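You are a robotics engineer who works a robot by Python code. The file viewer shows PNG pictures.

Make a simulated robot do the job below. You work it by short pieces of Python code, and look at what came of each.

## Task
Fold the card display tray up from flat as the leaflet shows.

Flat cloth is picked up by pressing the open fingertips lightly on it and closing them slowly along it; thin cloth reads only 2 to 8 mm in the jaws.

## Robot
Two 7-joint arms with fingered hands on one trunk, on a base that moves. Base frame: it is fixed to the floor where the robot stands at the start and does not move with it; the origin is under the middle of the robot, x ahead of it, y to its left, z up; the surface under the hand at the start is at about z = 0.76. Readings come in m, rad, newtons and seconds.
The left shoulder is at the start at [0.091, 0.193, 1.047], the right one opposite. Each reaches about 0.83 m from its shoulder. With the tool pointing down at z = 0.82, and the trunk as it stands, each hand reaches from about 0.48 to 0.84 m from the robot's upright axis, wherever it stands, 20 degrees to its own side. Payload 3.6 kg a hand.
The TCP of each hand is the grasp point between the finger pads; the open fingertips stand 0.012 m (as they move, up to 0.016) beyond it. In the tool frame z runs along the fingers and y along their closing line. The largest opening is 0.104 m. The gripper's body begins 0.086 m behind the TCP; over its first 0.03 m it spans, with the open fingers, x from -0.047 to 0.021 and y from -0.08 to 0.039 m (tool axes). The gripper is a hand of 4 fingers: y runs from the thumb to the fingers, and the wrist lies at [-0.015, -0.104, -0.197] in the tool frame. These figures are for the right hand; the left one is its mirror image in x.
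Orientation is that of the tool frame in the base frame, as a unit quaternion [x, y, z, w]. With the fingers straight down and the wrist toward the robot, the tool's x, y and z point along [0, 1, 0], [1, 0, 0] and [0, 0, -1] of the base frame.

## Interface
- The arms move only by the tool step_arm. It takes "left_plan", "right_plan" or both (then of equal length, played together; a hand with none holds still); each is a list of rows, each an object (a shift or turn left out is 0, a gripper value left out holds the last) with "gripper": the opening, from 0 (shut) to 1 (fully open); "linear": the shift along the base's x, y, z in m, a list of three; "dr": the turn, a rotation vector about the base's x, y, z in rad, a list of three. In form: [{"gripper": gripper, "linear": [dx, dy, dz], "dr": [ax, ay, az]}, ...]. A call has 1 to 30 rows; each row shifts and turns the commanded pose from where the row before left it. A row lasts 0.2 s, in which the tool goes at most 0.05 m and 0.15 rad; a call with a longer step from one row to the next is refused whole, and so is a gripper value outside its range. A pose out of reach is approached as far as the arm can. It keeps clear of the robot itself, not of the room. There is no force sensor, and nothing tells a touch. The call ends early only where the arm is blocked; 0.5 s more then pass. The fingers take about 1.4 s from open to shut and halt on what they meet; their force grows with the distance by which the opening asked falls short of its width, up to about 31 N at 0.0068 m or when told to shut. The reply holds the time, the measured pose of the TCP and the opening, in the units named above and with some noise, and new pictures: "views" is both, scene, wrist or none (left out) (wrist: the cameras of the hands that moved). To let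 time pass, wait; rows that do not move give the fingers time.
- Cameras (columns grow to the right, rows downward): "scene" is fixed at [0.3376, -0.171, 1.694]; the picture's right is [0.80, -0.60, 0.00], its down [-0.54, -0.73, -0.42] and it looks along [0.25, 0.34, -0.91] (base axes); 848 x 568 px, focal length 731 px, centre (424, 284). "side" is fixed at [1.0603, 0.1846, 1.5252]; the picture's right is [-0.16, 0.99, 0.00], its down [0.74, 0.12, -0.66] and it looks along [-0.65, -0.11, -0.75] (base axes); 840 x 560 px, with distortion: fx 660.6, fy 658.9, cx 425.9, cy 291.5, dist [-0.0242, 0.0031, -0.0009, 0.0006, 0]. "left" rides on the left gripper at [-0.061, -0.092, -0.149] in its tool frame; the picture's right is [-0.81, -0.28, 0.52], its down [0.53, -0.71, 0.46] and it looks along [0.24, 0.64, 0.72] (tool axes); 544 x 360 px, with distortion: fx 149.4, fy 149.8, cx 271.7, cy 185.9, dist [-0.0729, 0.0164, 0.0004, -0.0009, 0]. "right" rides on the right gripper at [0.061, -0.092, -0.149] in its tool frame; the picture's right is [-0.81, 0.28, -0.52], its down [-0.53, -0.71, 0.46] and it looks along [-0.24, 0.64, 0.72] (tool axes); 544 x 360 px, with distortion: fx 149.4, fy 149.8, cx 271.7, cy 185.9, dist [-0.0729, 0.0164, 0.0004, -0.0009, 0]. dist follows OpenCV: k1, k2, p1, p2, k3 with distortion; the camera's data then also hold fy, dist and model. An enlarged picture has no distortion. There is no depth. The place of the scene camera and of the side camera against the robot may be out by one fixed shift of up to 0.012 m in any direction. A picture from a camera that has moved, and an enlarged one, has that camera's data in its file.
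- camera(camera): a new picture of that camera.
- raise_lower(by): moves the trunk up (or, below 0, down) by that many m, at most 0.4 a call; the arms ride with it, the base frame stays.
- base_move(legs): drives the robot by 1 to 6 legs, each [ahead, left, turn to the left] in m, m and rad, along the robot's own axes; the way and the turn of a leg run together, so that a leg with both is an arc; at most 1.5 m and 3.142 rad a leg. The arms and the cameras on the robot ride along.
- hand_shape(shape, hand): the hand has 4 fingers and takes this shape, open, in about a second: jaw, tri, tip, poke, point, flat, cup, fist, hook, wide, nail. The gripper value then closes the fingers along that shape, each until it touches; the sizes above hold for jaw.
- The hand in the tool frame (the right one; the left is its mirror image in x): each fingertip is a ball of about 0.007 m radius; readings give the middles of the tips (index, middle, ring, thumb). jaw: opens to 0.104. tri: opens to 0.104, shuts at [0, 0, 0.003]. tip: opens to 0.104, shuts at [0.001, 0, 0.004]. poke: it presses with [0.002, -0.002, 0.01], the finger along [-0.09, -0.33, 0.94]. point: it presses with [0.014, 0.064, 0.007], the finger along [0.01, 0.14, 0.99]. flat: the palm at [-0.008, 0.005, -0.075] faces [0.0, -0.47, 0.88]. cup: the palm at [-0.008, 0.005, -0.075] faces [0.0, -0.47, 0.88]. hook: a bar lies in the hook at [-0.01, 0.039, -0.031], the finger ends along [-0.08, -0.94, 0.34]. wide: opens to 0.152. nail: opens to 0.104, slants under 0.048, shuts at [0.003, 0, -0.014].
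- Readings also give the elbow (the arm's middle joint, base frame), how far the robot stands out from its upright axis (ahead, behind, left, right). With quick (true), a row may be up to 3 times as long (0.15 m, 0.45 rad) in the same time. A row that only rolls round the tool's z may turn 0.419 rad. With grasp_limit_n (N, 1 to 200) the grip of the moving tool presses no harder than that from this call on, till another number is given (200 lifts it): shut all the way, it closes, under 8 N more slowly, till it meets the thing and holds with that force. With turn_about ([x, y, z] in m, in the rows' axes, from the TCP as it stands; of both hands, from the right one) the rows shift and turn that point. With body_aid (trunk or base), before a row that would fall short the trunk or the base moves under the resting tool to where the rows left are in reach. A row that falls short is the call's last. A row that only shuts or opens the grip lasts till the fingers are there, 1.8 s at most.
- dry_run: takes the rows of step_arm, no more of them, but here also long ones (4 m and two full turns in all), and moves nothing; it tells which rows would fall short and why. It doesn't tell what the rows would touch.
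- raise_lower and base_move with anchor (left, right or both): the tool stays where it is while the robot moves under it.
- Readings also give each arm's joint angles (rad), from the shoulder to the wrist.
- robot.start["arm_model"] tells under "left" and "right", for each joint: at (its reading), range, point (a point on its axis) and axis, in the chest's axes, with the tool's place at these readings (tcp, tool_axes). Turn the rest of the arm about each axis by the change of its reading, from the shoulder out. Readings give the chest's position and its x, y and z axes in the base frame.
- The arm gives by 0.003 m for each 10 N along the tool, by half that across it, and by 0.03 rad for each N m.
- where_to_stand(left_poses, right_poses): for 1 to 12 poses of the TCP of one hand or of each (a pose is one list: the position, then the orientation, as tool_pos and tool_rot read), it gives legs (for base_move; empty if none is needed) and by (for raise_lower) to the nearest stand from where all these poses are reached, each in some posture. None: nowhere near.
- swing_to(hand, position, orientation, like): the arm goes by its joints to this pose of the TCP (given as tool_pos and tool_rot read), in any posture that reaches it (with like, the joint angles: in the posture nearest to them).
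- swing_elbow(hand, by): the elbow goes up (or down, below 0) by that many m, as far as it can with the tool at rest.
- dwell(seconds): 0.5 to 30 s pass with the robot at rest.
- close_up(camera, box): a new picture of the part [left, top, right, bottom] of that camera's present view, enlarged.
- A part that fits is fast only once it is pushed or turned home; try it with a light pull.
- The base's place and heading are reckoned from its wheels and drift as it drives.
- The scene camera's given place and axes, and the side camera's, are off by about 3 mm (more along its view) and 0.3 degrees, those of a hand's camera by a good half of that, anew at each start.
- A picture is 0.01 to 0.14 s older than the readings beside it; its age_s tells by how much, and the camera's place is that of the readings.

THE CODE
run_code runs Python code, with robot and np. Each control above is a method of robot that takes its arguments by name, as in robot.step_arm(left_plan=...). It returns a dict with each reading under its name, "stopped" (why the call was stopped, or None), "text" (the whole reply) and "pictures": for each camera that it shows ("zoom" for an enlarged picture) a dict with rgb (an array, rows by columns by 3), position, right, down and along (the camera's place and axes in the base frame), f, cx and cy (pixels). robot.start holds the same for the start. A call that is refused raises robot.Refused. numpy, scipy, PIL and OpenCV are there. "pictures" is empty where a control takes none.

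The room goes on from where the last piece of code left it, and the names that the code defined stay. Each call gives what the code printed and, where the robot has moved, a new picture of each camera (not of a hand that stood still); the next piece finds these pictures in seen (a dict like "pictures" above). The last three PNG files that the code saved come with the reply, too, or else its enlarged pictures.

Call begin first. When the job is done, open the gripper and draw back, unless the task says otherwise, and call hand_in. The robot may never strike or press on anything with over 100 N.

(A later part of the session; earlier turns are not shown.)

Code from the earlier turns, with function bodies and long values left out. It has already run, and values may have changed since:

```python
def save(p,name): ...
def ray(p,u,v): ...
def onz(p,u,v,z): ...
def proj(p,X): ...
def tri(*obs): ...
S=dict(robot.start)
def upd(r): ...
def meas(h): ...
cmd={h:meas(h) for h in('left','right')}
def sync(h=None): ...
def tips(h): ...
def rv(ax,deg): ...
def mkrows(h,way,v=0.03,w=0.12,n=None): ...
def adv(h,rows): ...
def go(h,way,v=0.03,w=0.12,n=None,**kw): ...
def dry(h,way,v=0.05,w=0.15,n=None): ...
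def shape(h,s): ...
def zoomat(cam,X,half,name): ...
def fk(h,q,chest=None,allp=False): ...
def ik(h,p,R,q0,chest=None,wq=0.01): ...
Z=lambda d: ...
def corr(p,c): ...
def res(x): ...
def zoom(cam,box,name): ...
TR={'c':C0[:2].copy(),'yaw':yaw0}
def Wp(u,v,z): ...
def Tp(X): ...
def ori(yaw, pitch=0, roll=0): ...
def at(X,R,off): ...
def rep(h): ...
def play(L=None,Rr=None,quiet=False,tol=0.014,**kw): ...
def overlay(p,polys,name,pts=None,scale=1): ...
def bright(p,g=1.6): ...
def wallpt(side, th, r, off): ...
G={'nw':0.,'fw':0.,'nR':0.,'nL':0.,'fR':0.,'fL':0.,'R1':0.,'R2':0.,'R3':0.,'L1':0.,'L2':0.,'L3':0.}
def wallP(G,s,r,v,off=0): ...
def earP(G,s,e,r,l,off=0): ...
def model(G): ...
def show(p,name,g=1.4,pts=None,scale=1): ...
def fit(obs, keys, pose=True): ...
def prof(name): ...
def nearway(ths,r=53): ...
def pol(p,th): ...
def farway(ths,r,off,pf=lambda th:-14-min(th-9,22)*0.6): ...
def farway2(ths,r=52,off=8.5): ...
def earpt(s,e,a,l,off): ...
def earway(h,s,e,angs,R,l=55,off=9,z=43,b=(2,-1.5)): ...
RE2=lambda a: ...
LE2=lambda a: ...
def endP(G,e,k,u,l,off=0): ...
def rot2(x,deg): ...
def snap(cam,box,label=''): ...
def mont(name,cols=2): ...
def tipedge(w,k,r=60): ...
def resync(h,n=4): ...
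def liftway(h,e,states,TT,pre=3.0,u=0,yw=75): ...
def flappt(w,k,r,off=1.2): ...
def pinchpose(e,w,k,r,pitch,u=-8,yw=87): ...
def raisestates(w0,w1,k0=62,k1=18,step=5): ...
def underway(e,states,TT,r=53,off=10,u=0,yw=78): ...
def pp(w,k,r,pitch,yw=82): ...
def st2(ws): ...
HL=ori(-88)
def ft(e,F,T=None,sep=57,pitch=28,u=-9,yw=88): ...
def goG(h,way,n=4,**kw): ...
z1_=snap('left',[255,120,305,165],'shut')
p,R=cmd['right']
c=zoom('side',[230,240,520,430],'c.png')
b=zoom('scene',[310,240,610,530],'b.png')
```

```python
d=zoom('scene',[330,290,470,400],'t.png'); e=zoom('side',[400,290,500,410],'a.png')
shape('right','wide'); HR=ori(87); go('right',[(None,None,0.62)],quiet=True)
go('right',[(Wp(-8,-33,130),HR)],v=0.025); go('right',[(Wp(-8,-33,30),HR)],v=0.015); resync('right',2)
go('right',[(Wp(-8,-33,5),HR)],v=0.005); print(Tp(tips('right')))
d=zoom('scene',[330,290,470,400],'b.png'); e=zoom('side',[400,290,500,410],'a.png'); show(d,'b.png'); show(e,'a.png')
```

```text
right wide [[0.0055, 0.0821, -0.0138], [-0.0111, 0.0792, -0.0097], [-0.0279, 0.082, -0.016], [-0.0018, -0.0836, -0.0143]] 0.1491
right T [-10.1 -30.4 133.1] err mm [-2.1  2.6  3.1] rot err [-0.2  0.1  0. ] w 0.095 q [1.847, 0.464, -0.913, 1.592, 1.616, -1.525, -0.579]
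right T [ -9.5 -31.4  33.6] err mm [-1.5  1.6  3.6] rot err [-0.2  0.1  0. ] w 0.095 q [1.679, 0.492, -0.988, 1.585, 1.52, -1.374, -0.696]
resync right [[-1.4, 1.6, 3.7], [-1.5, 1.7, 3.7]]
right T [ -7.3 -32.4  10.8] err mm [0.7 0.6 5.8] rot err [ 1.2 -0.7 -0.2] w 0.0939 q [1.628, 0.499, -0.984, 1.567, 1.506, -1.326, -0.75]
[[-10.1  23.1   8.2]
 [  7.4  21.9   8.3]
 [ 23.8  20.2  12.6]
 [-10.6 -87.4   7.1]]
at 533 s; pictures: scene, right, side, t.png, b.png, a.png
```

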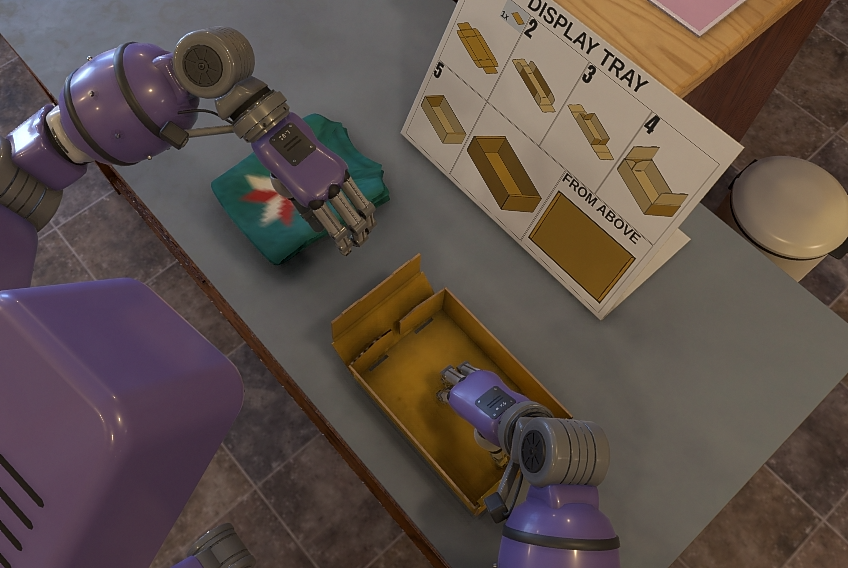

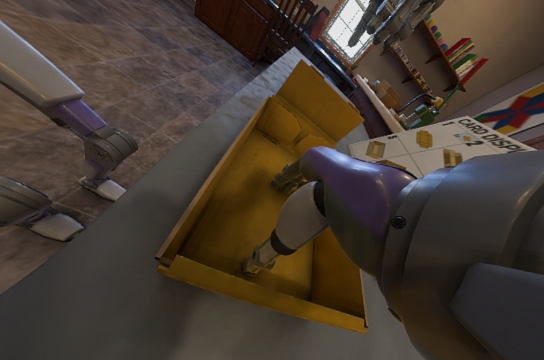

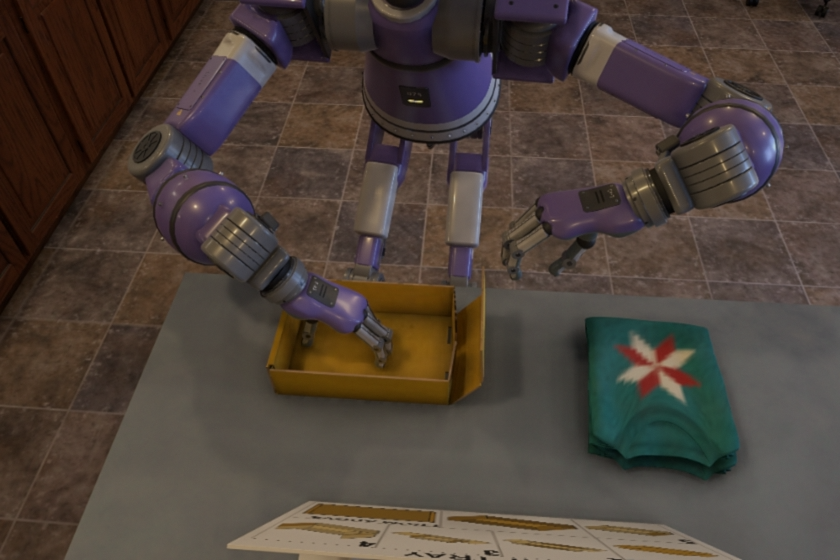

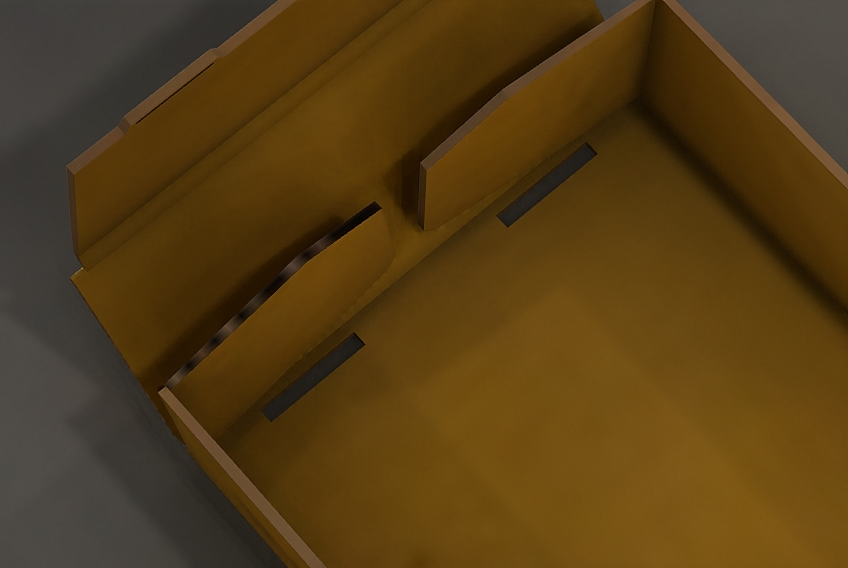

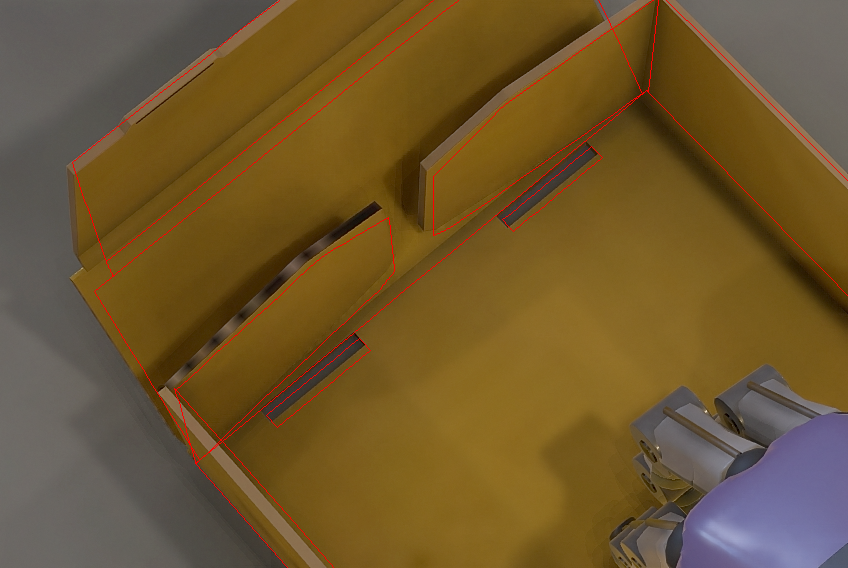

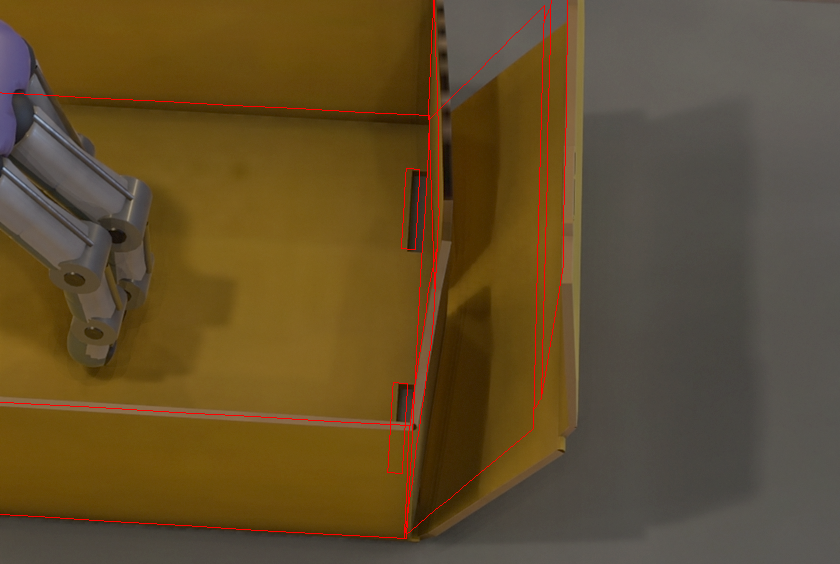

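```python
import inspect
print(TR); print(G)
rep('left'); rep('right')
snap('side',[380,230,560,420],'side'); snap('scene',[290,250,480,400],'scene'); mont('m.png',2)
```

```text
{'c': array([0.5328, 0.0164]), 'yaw': np.float64(5.172131758711299)}
{'nw': 90, 'fw': 88, 'nR': 90, 'nL': 86, 'fR': 90, 'fL': 86, 'R1': 90, 'R2': 90, 'R3': 90, 'L1': 60, 'L2': 14, 'L3': 14}
left T [-14.3 213.9 187.4] err mm [-2.3 -1.1 -2.6] rot err [ 0.4  0.  -0.1] w 0.0414 q [1.686, 1.164, -0.73, 1.682, 2.194, -1.34, -0.906]
right T [ -7.3 -32.4  10.8] err mm [0.7 0.6 5.8] rot err [ 1.2 -0.7 -0.2] w 0.0939 q [1.628, 0.499, -0.984, 1.567, 1.506, -1.326, -0.75]
at 533 s; pictures: t.png, m.png
```

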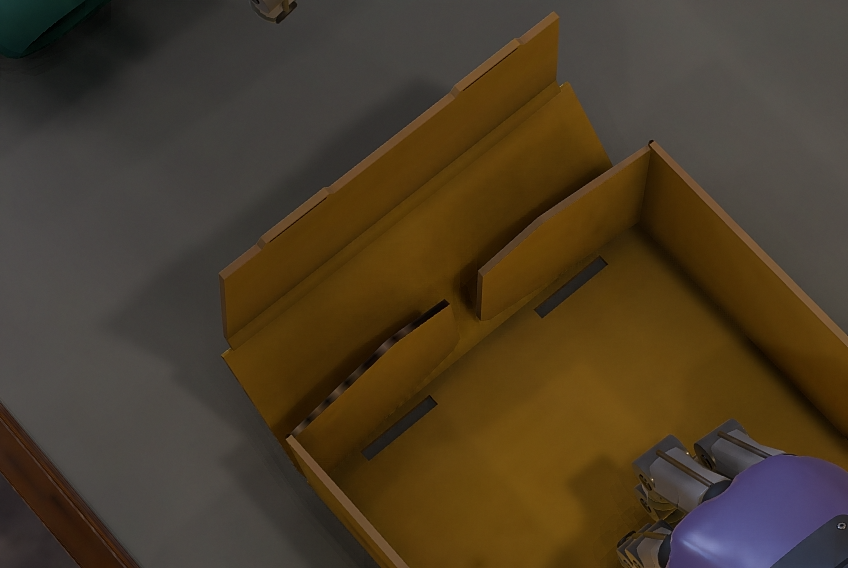

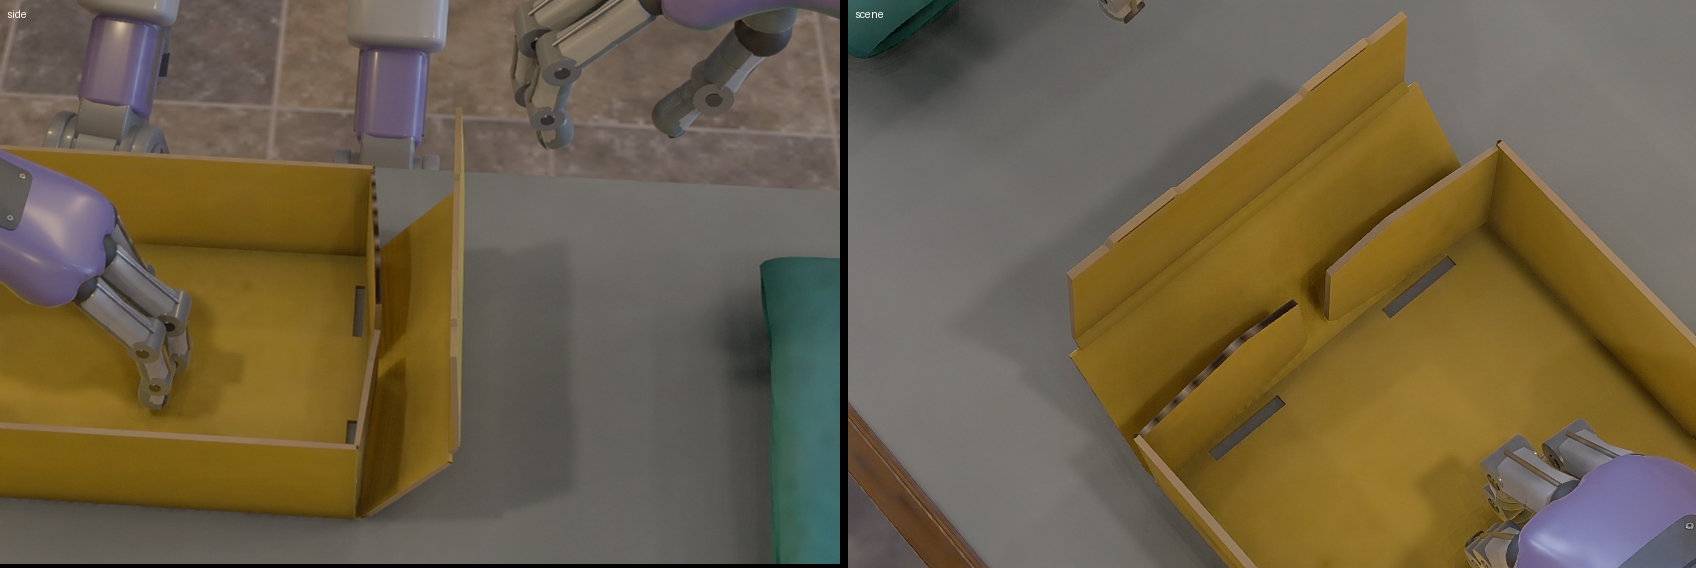

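```python
TR['c']=np.array([0.5328,0.0164])+np.array([-np.sin(np.radians(5.17)),np.cos(np.radians(5.17))])*0.0017
W1=[ft(1,F) for F in [(200,150),(200,104),(175,108),(155,112),(130,112),(105,105),(88,94),(80,82)]]
W2=[ft(1,(77,68),pitch=19),ft(1,(74,55),pitch=10)]
W3=[ft(1,(80,45),(130,41)), ft(1,(88,35),(130,35)), ft(1,(99,33),(127.5,33))]
print(dry('left',W1+W2+W3,n=1))
print(Tp(tips('left')) if False else [Tp(t) for t in tips('left')])
print([Tp(t) for t in tips('right')])
```

```text
every row is in reach
left fingertips at the last pose, as now bent (base frame): [[0.51, 0.1, 0.793], [0.527, 0.103, 0.793], [0.544, 0.104, 0.797], [0.509, 0.157, 0.794]]
[array([-17.1, 183.9, 192.7]), array([ -0.1, 185.9, 192.9]), array([ 16.1, 188.1, 197.3]), array([-17.2, 237.4, 175.4])]
[array([-10.1,  21.4,   8.2]), array([ 7.4, 20.2,  8.3]), array([23.8, 18.5, 12.6]), array([-10.6, -89.1,   7.1])]
at 533 s; pictures: scene, side
```

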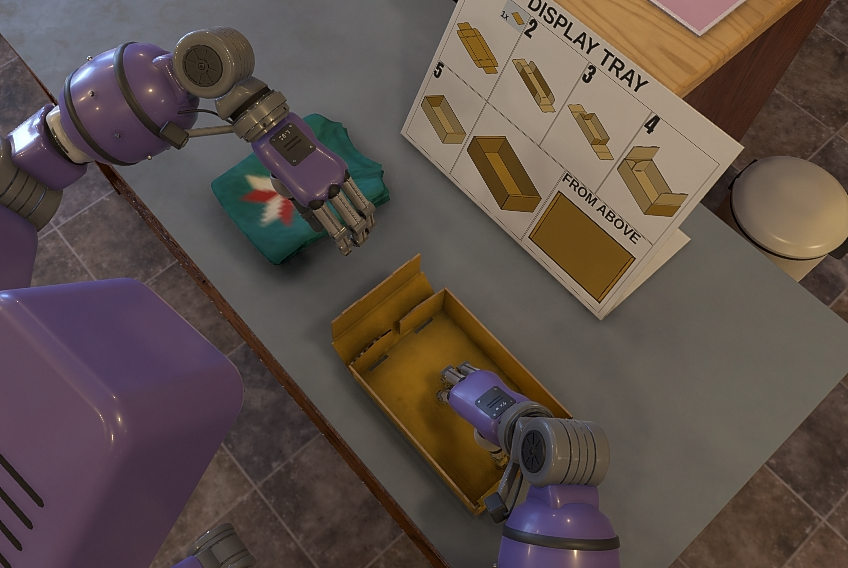

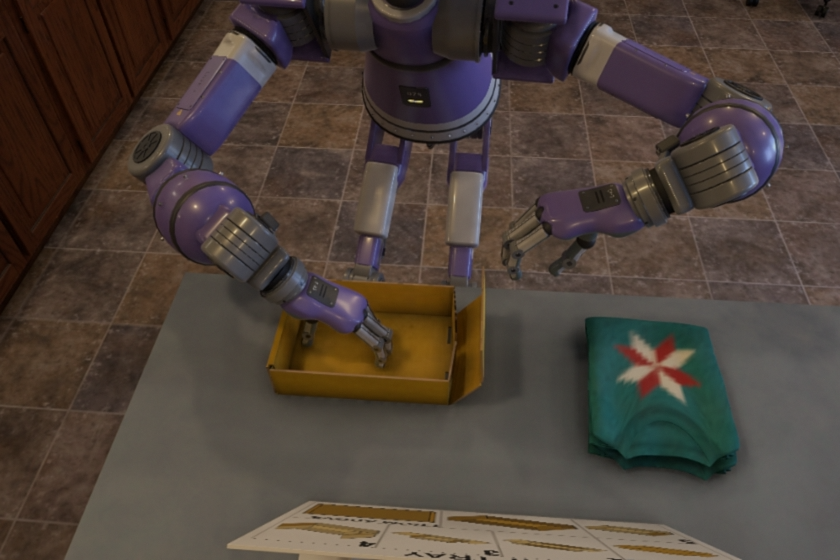

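```python
go('left',W1[:2],v=.015); resync('left'); rep('left')
go('left',W1[2:5],v=.006); rep('left'); rep('right'); print([Tp(t) for t in tips('left')], S['left_elbow'] if 'left_elbow' in S else '')
snap('side',[380,230,560,420],'side'); snap('scene',[290,250,480,400],'scene'); mont('m.png',2)
```

```text
left T [ -9.9 226.7  93.8] err mm [-0.9 -0.1  0.1] rot err [ 0.4 -0.2 -0. ] w 0.0417 q [1.401, 1.148, -0.716, 1.536, 2.344, -1.288, -1.319]
resync left [[-0.7, 0.0, 0.1], [-0.8, 0.0, 0.1], [-0.8, -0.2, 0.2], [-0.8, -0.2, 0.2]]
left T [ -9.9 226.6  93.9] err mm [-0.  -0.1  0. ] rot err [-0.  0.  0.] w 0.0417 q [1.401, 1.148, -0.716, 1.536, 2.344, -1.288, -1.319]
left T [ -9.8 157.6 101.7] err mm [-0.7  0.8 -0. ] rot err [-0.1  0.1  0. ] w 0.042 q [1.459, 1.061, -0.771, 1.662, 2.25, -1.148, -1.157]
left T [ -9.8 157.6 101.7] err mm [-0.7  0.8 -0. ] rot err [-0.1  0.1  0. ] w 0.042 q [1.459, 1.061, -0.771, 1.662, 2.25, -1.148, -1.157]
right T [ -8.7 -34.8  12. ] err mm [-0.7 -0.2  7. ] rot err [ 1.3 -0.7 -0.2] w 0.0898 q [1.625, 0.499, -0.984, 1.566, 1.506, -1.323, -0.754]
[array([-14.5, 130.6, 111.1]), array([  1.4, 132.6, 110.8]), array([ 18.8, 133.2, 115.4]), array([-11.2, 181.5,  85.6])] [0.2316, 0.453, 0.9525]
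at 542 s; pictures: scene, right, left, side, t.png, m.png
```

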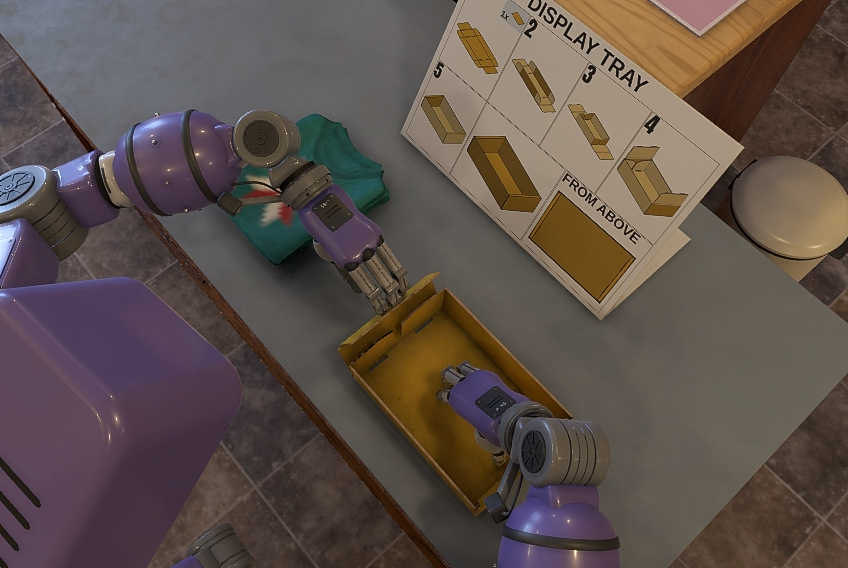

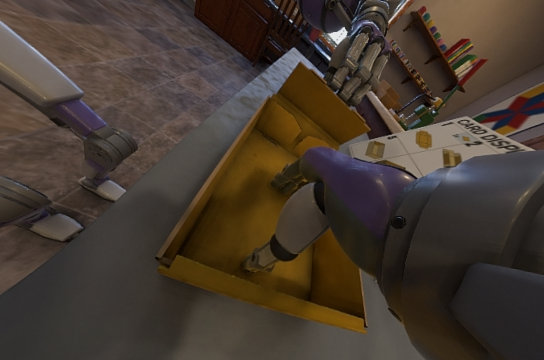

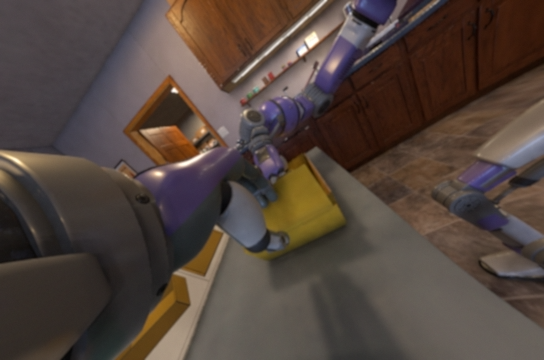

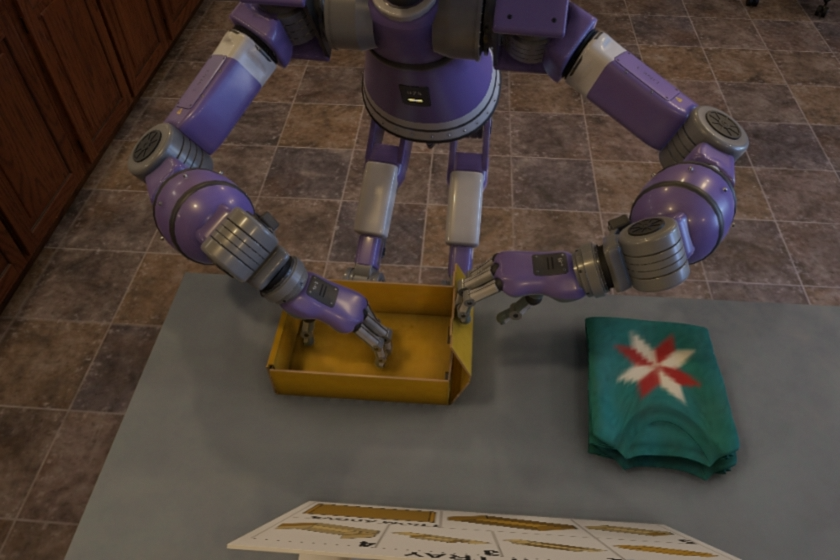

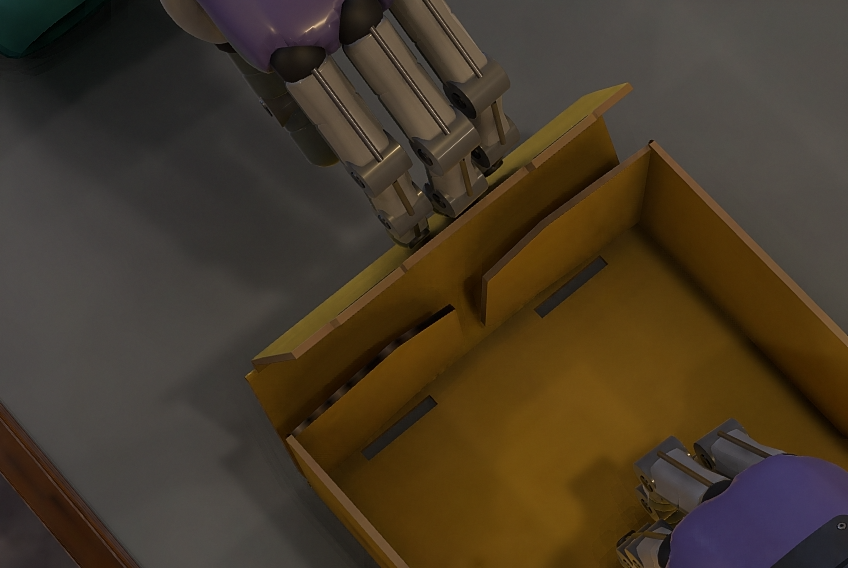

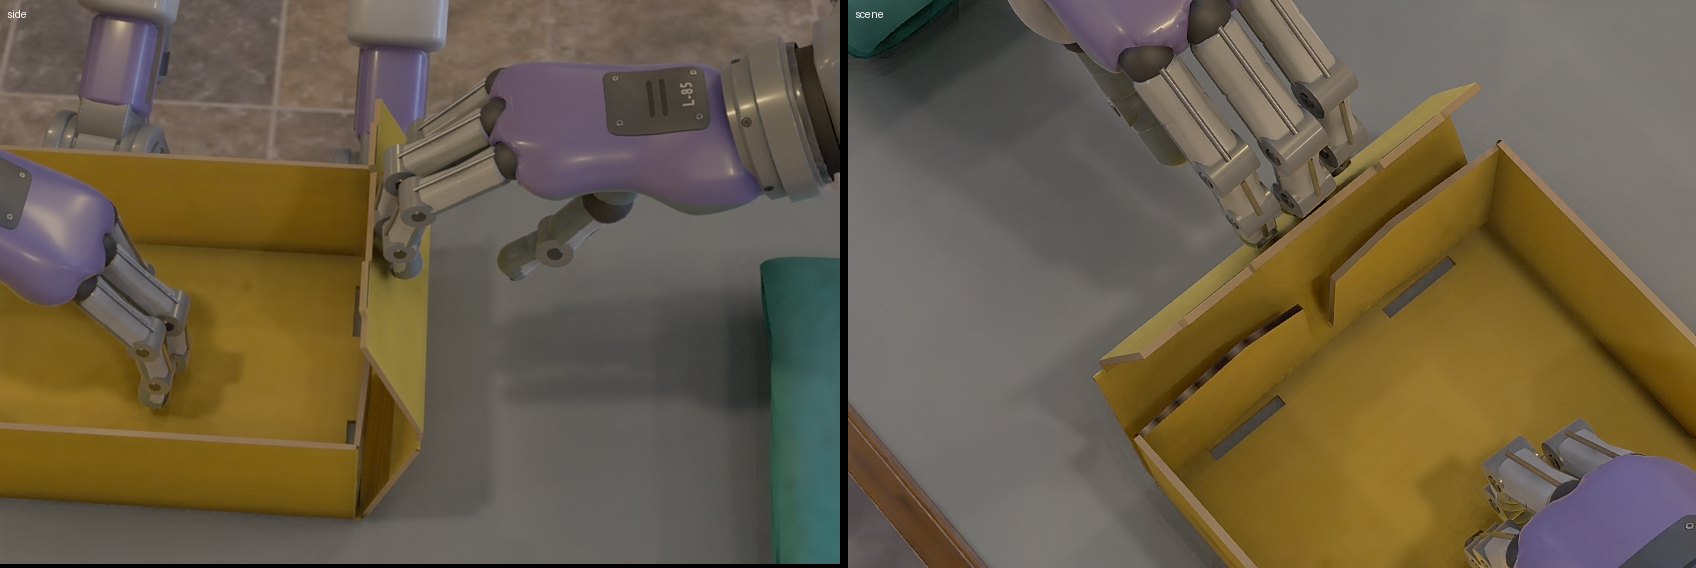

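```python
go('left',W1[5:7],v=.005); rep('left'); rep('right'); print([Tp(t) for t in tips('left')])
snap('side',[380,250,530,420],'side'); snap('scene',[310,270,480,400],'scene'); mont('m.png',2)
```

```text
left T [ -9.5 114.7  82.5] err mm [-0.5 -0.1 -1.2] rot err [-0.1  0.1  0. ] w 0.0419 q [1.473, 0.988, -0.84, 1.696, 2.176, -1.052, -1.107]
left T [ -9.5 114.7  82.5] err mm [-0.5 -0.1 -1.2] rot err [-0.1  0.1  0. ] w 0.0419 q [1.473, 0.988, -0.84, 1.696, 2.176, -1.052, -1.107]
right T [ -8.  -32.7  12.5] err mm [-0.   2.   7.5] rot err [ 1.3 -0.7 -0.3] w 0.0914 q [1.625, 0.499, -0.984, 1.567, 1.506, -1.325, -0.752]
[array([-14.3,  87.7,  91.9]), array([ 1.7, 89.7, 91.6]), array([19.1, 90.3, 96.2]), array([-10.9, 138.6,  66.4])]
at 545 s; pictures: scene, left, side, t.png, m.png
```

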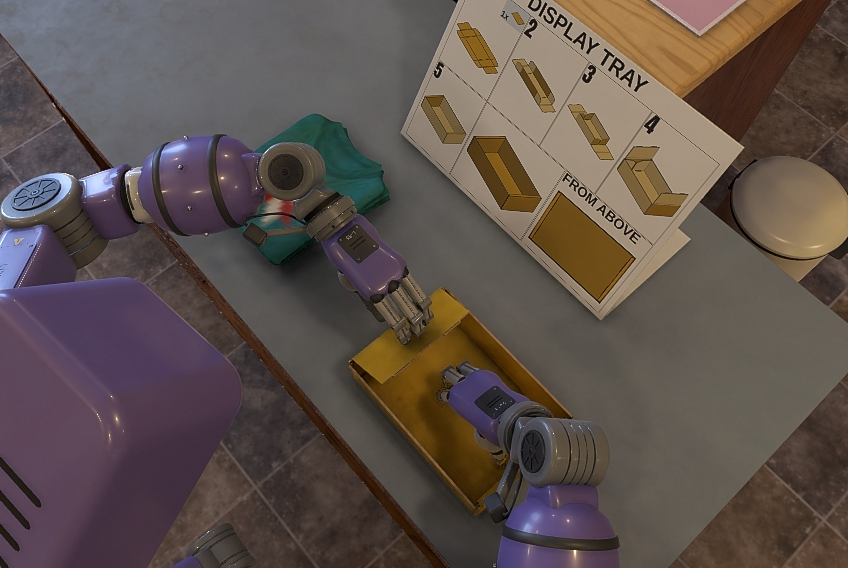

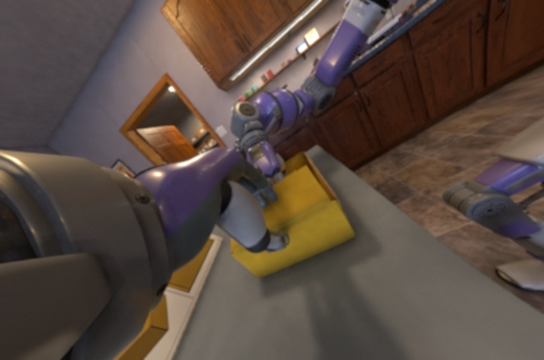

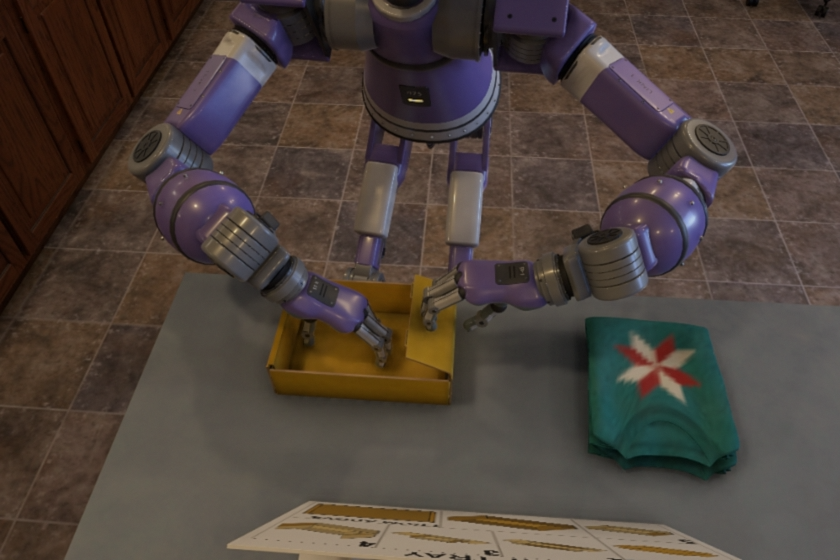

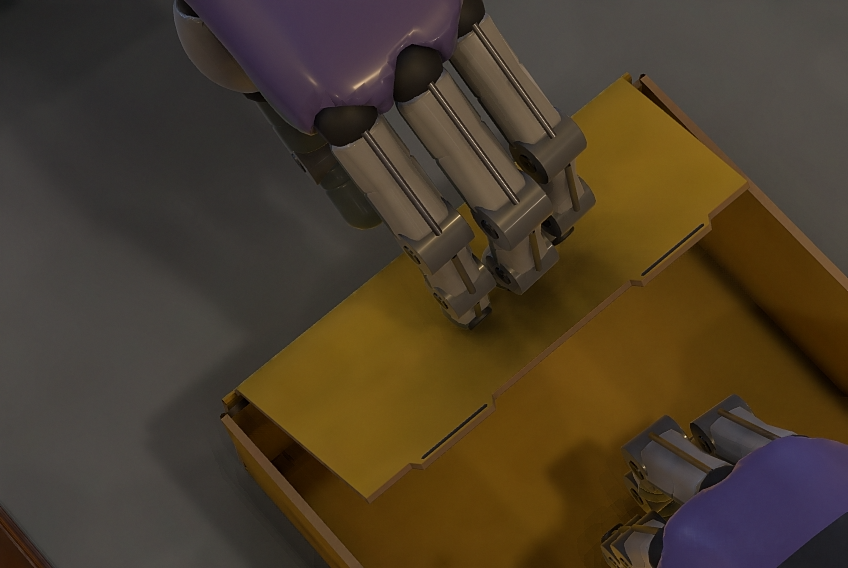

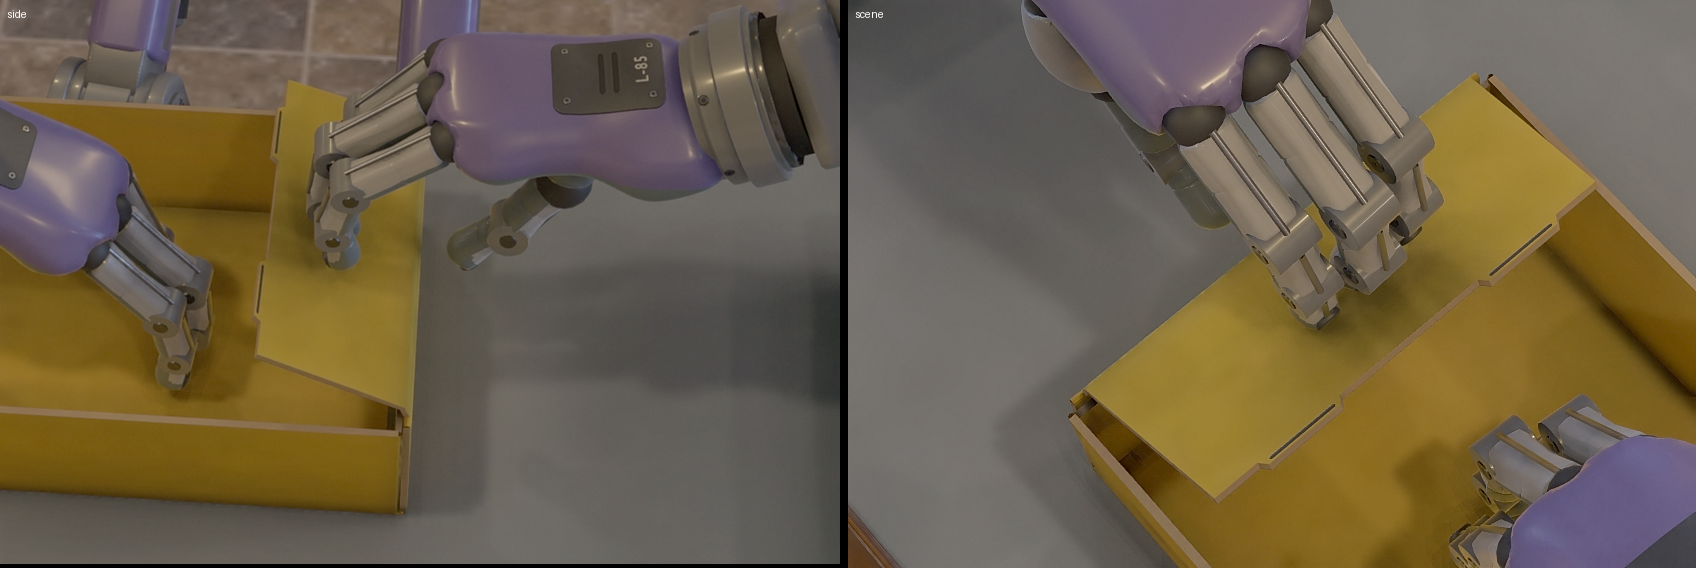

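```python
go('left',W1[7:],v=.004); rep('left')
go('left',W2[:1],v=.003,w=.04); rep('left'); rep('right'); print([Tp(t) for t in tips('left')])
snap('side',[380,250,530,420],'side'); snap('scene',[310,270,480,400],'scene'); mont('m.png',2)
```

```text
left T [ -8.4 106.2  71.8] err mm [ 0.6 -0.6  0.1] rot err [-0.2  0.1  0. ] w 0.0416 q [1.457, 0.965, -0.848, 1.693, 2.155, -1.033, -1.114]
left T [ -8.4 106.2  71.8] err mm [ 0.6 -0.6  0.1] rot err [-0.2  0.1  0. ] w 0.0416 q [1.457, 0.965, -0.848, 1.693, 2.155, -1.033, -1.114]
left T [ -9.4 104.8  63.3] err mm [-0.4 -0.3  1.3] rot err [-0.3 -0.2  0.3] w 0.0418 q [1.55, 0.949, -0.927, 1.724, 1.995, -1.063, -0.962]
left T [ -9.4 104.8  63.3] err mm [-0.4 -0.3  1.3] rot err [-0.3 -0.2  0.3] w 0.0418 q [1.55, 0.949, -0.927, 1.724, 1.995, -1.063, -0.962]
right T [ -7.7 -32.7  12.5] err mm [0.3 2.  7.5] rot err [ 1.2 -0.7 -0.2] w 0.0914 q [1.627, 0.497, -0.986, 1.566, 1.504, -1.325, -0.752]
[array([-14. ,  76.6,  68.4]), array([ 2.5, 77.6, 67.8]), array([19.3, 78.7, 73.1]), array([-11. , 130.8,  51. ])]
at 547 s; pictures: scene, left, side, t.png, m.png
```

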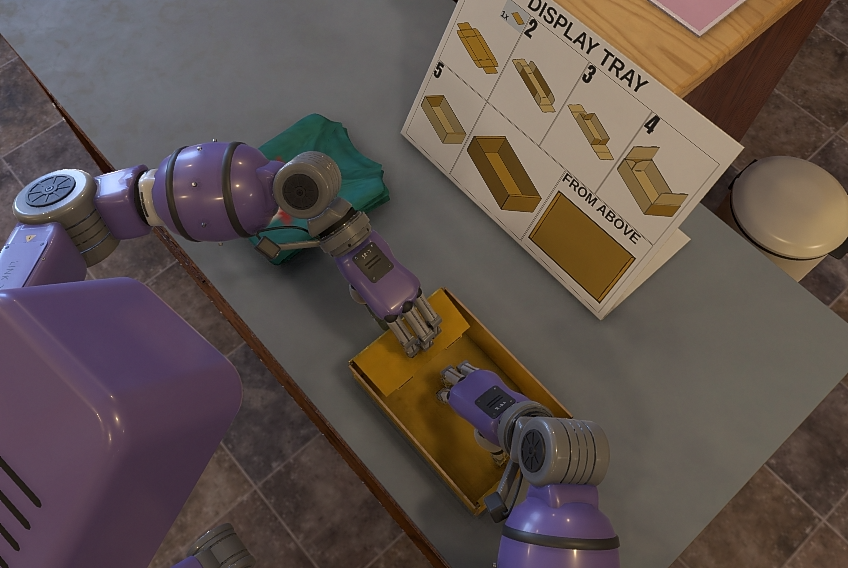

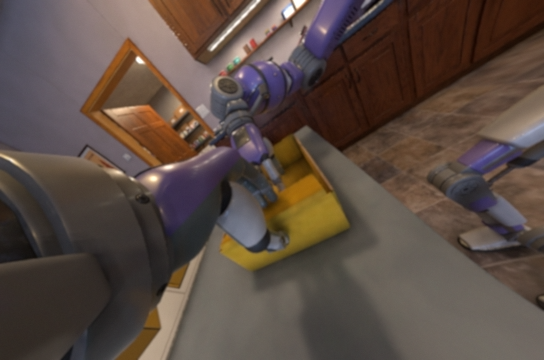

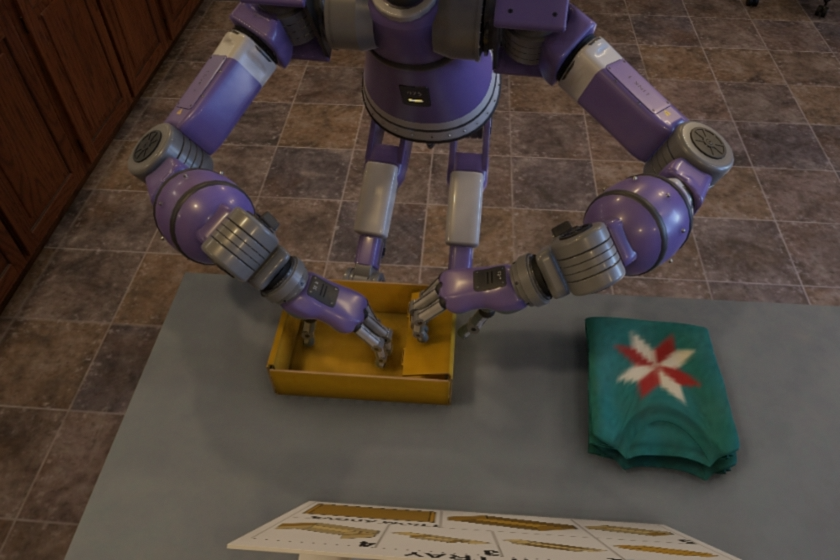

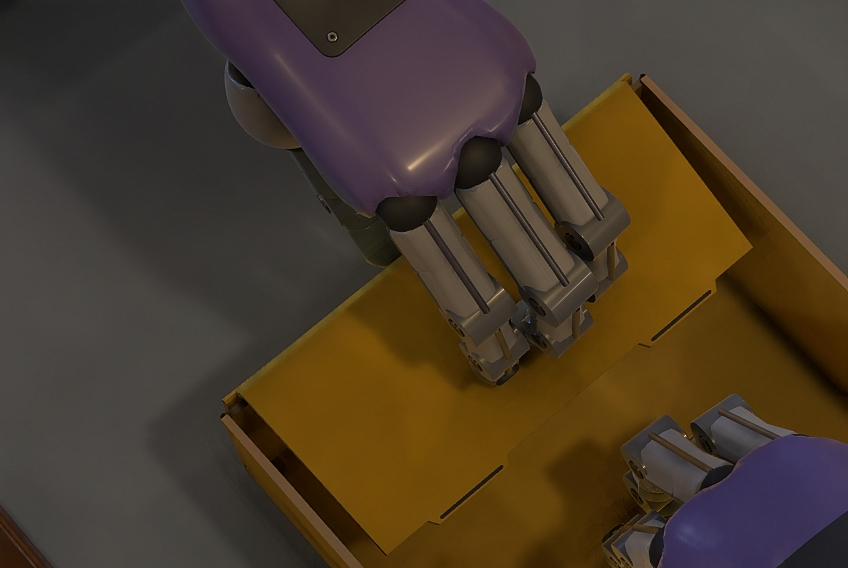

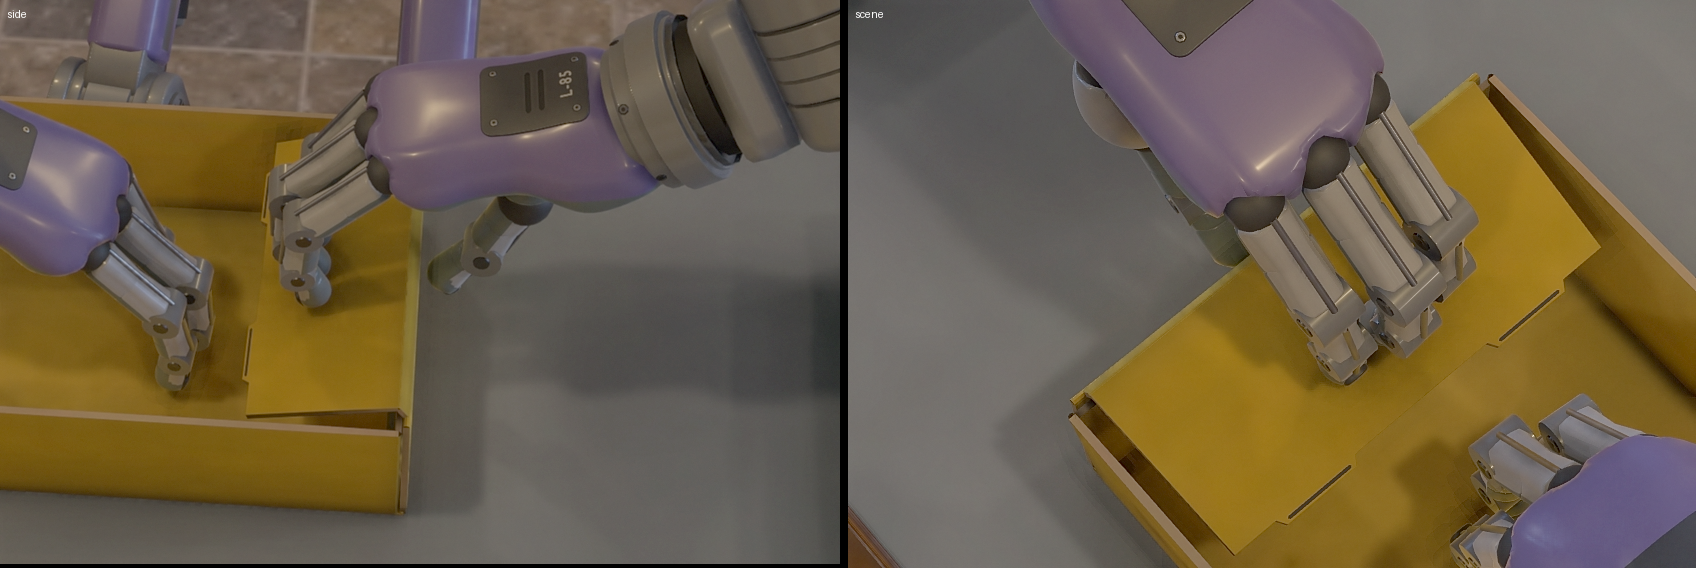

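```python
go('left',W2[1:],v=.003,w=.04); rep('left'); print([Tp(t) for t in tips('left')])
goG('left',[ft(1,(80,44),(130,40)), ft(1,(88,35),(130,35))]); rep('left'); rep('right'); print([Tp(t) for t in tips('left')])
snap('side',[380,250,530,420],'side'); snap('scene',[310,270,480,400],'scene'); mont('m.png',2)
```

```text
left T [ -8.7 102.   53.1] err mm [ 0.3 -0.7 -0.4] rot err [-0.2 -0.1  0.2] w 0.0403 q [1.639, 0.909, -1.004, 1.744, 1.836, -1.126, -0.815]
left T [ -8.7 102.   53.1] err mm [ 0.3 -0.7 -0.4] rot err [-0.2 -0.1  0.2] w 0.0403 q [1.639, 0.909, -1.004, 1.744, 1.836, -1.126, -0.815]
[array([-13.3,  73.4,  53.8]), array([ 3.2, 74.7, 52.4]), array([20.1, 74.7, 58.4]), array([-10.2, 129.7,  45. ])]
left T [ -8.3 109.5  37.4] err mm [ 0.7  0.5 -1.1] rot err [-0.1 -0.   0.3] w 0.0252 q [1.738, 0.874, -1.112, 1.745, 1.714, -1.206, -0.703]
left T [ -8.3 109.5  37.4] err mm [ 0.7  0.5 -1.1] rot err [-0.1 -0.   0.3] w 0.0252 q [1.738, 0.874, -1.112, 1.745, 1.714, -1.206, -0.703]
right T [ -7.7 -33.   12.4] err mm [0.3 1.6 7.4] rot err [ 1.  -0.7  0. ] w 0.0897 q [1.63, 0.499, -0.984, 1.567, 1.508, -1.328, -0.754]
[array([-13.4,  94.1,  34.6]), array([ 2.9, 93.5, 34.5]), array([20.4, 90.5, 39. ]), array([ -9.5, 125.8,  37.2])]
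at 550 s; pictures: scene, left, side, t.png, m.png
```

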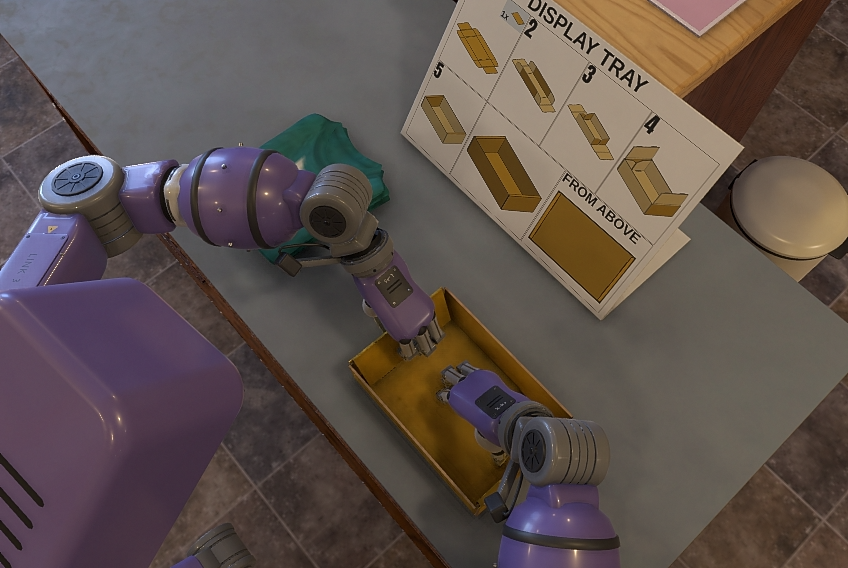

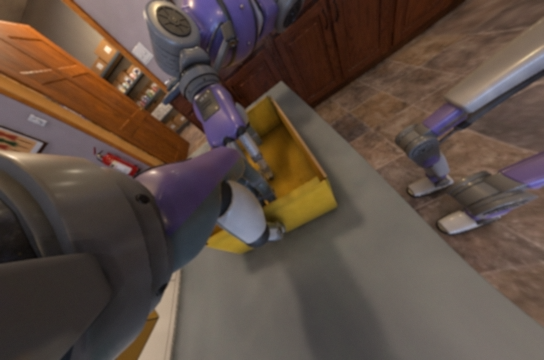

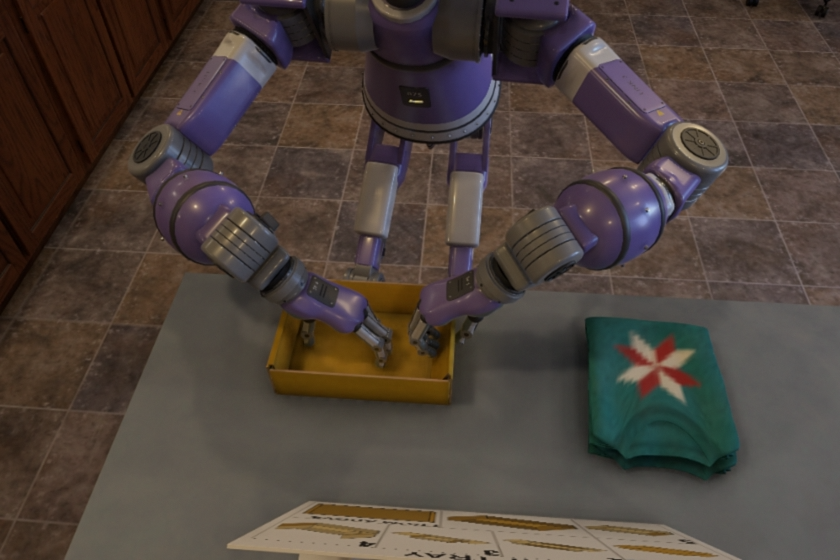

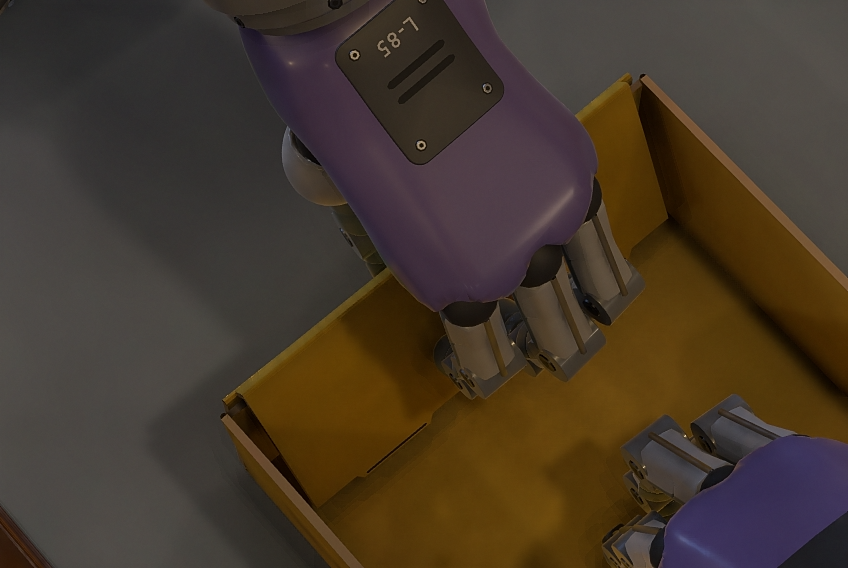

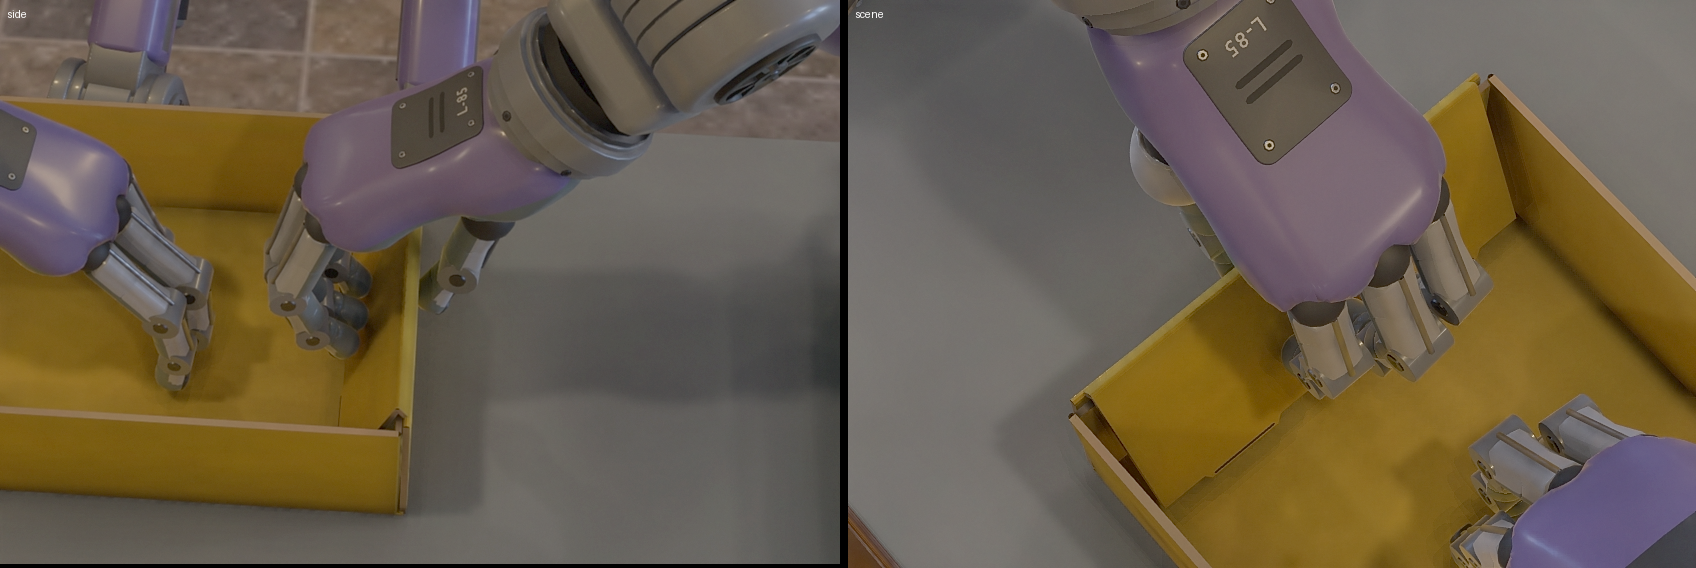

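```python
goG('left',[ft(1,(93,34.5),(128,34.5)), ft(1,(99,34.5),(127.5,34.5))]); upd(robot.dwell(seconds=0.6)); rep('left'); print([Tp(t) for t in tips('left')])
snap('side',[400,290,500,410],'side'); snap('scene',[330,290,470,400],'scene'); snap('right',[240,100,300,160],'right'); mont('m.png',2)
```

```text
left T [ -9.3 113.1  35. ] err mm [-0.3 -0.1 -3. ] rot err [-0.4  0.1  0.2] w 0.0157 q [1.73, 0.883, -1.108, 1.744, 1.719, -1.204, -0.716]
left T [ -9.6 113.1  37.2] err mm [-0.6 -0.1 -0.8] rot err [-0.3 -0.   0.2] w 0.0142 q [1.731, 0.883, -1.108, 1.745, 1.721, -1.204, -0.716]
[array([-15.6, 100.8,  34.7]), array([  1.9, 100.6,  34.1]), array([ 18.7, 100.8,  37.5]), array([-10.2, 126.5,  35.4])]
at 554 s; pictures: scene, left, side, t.png, m.png
```

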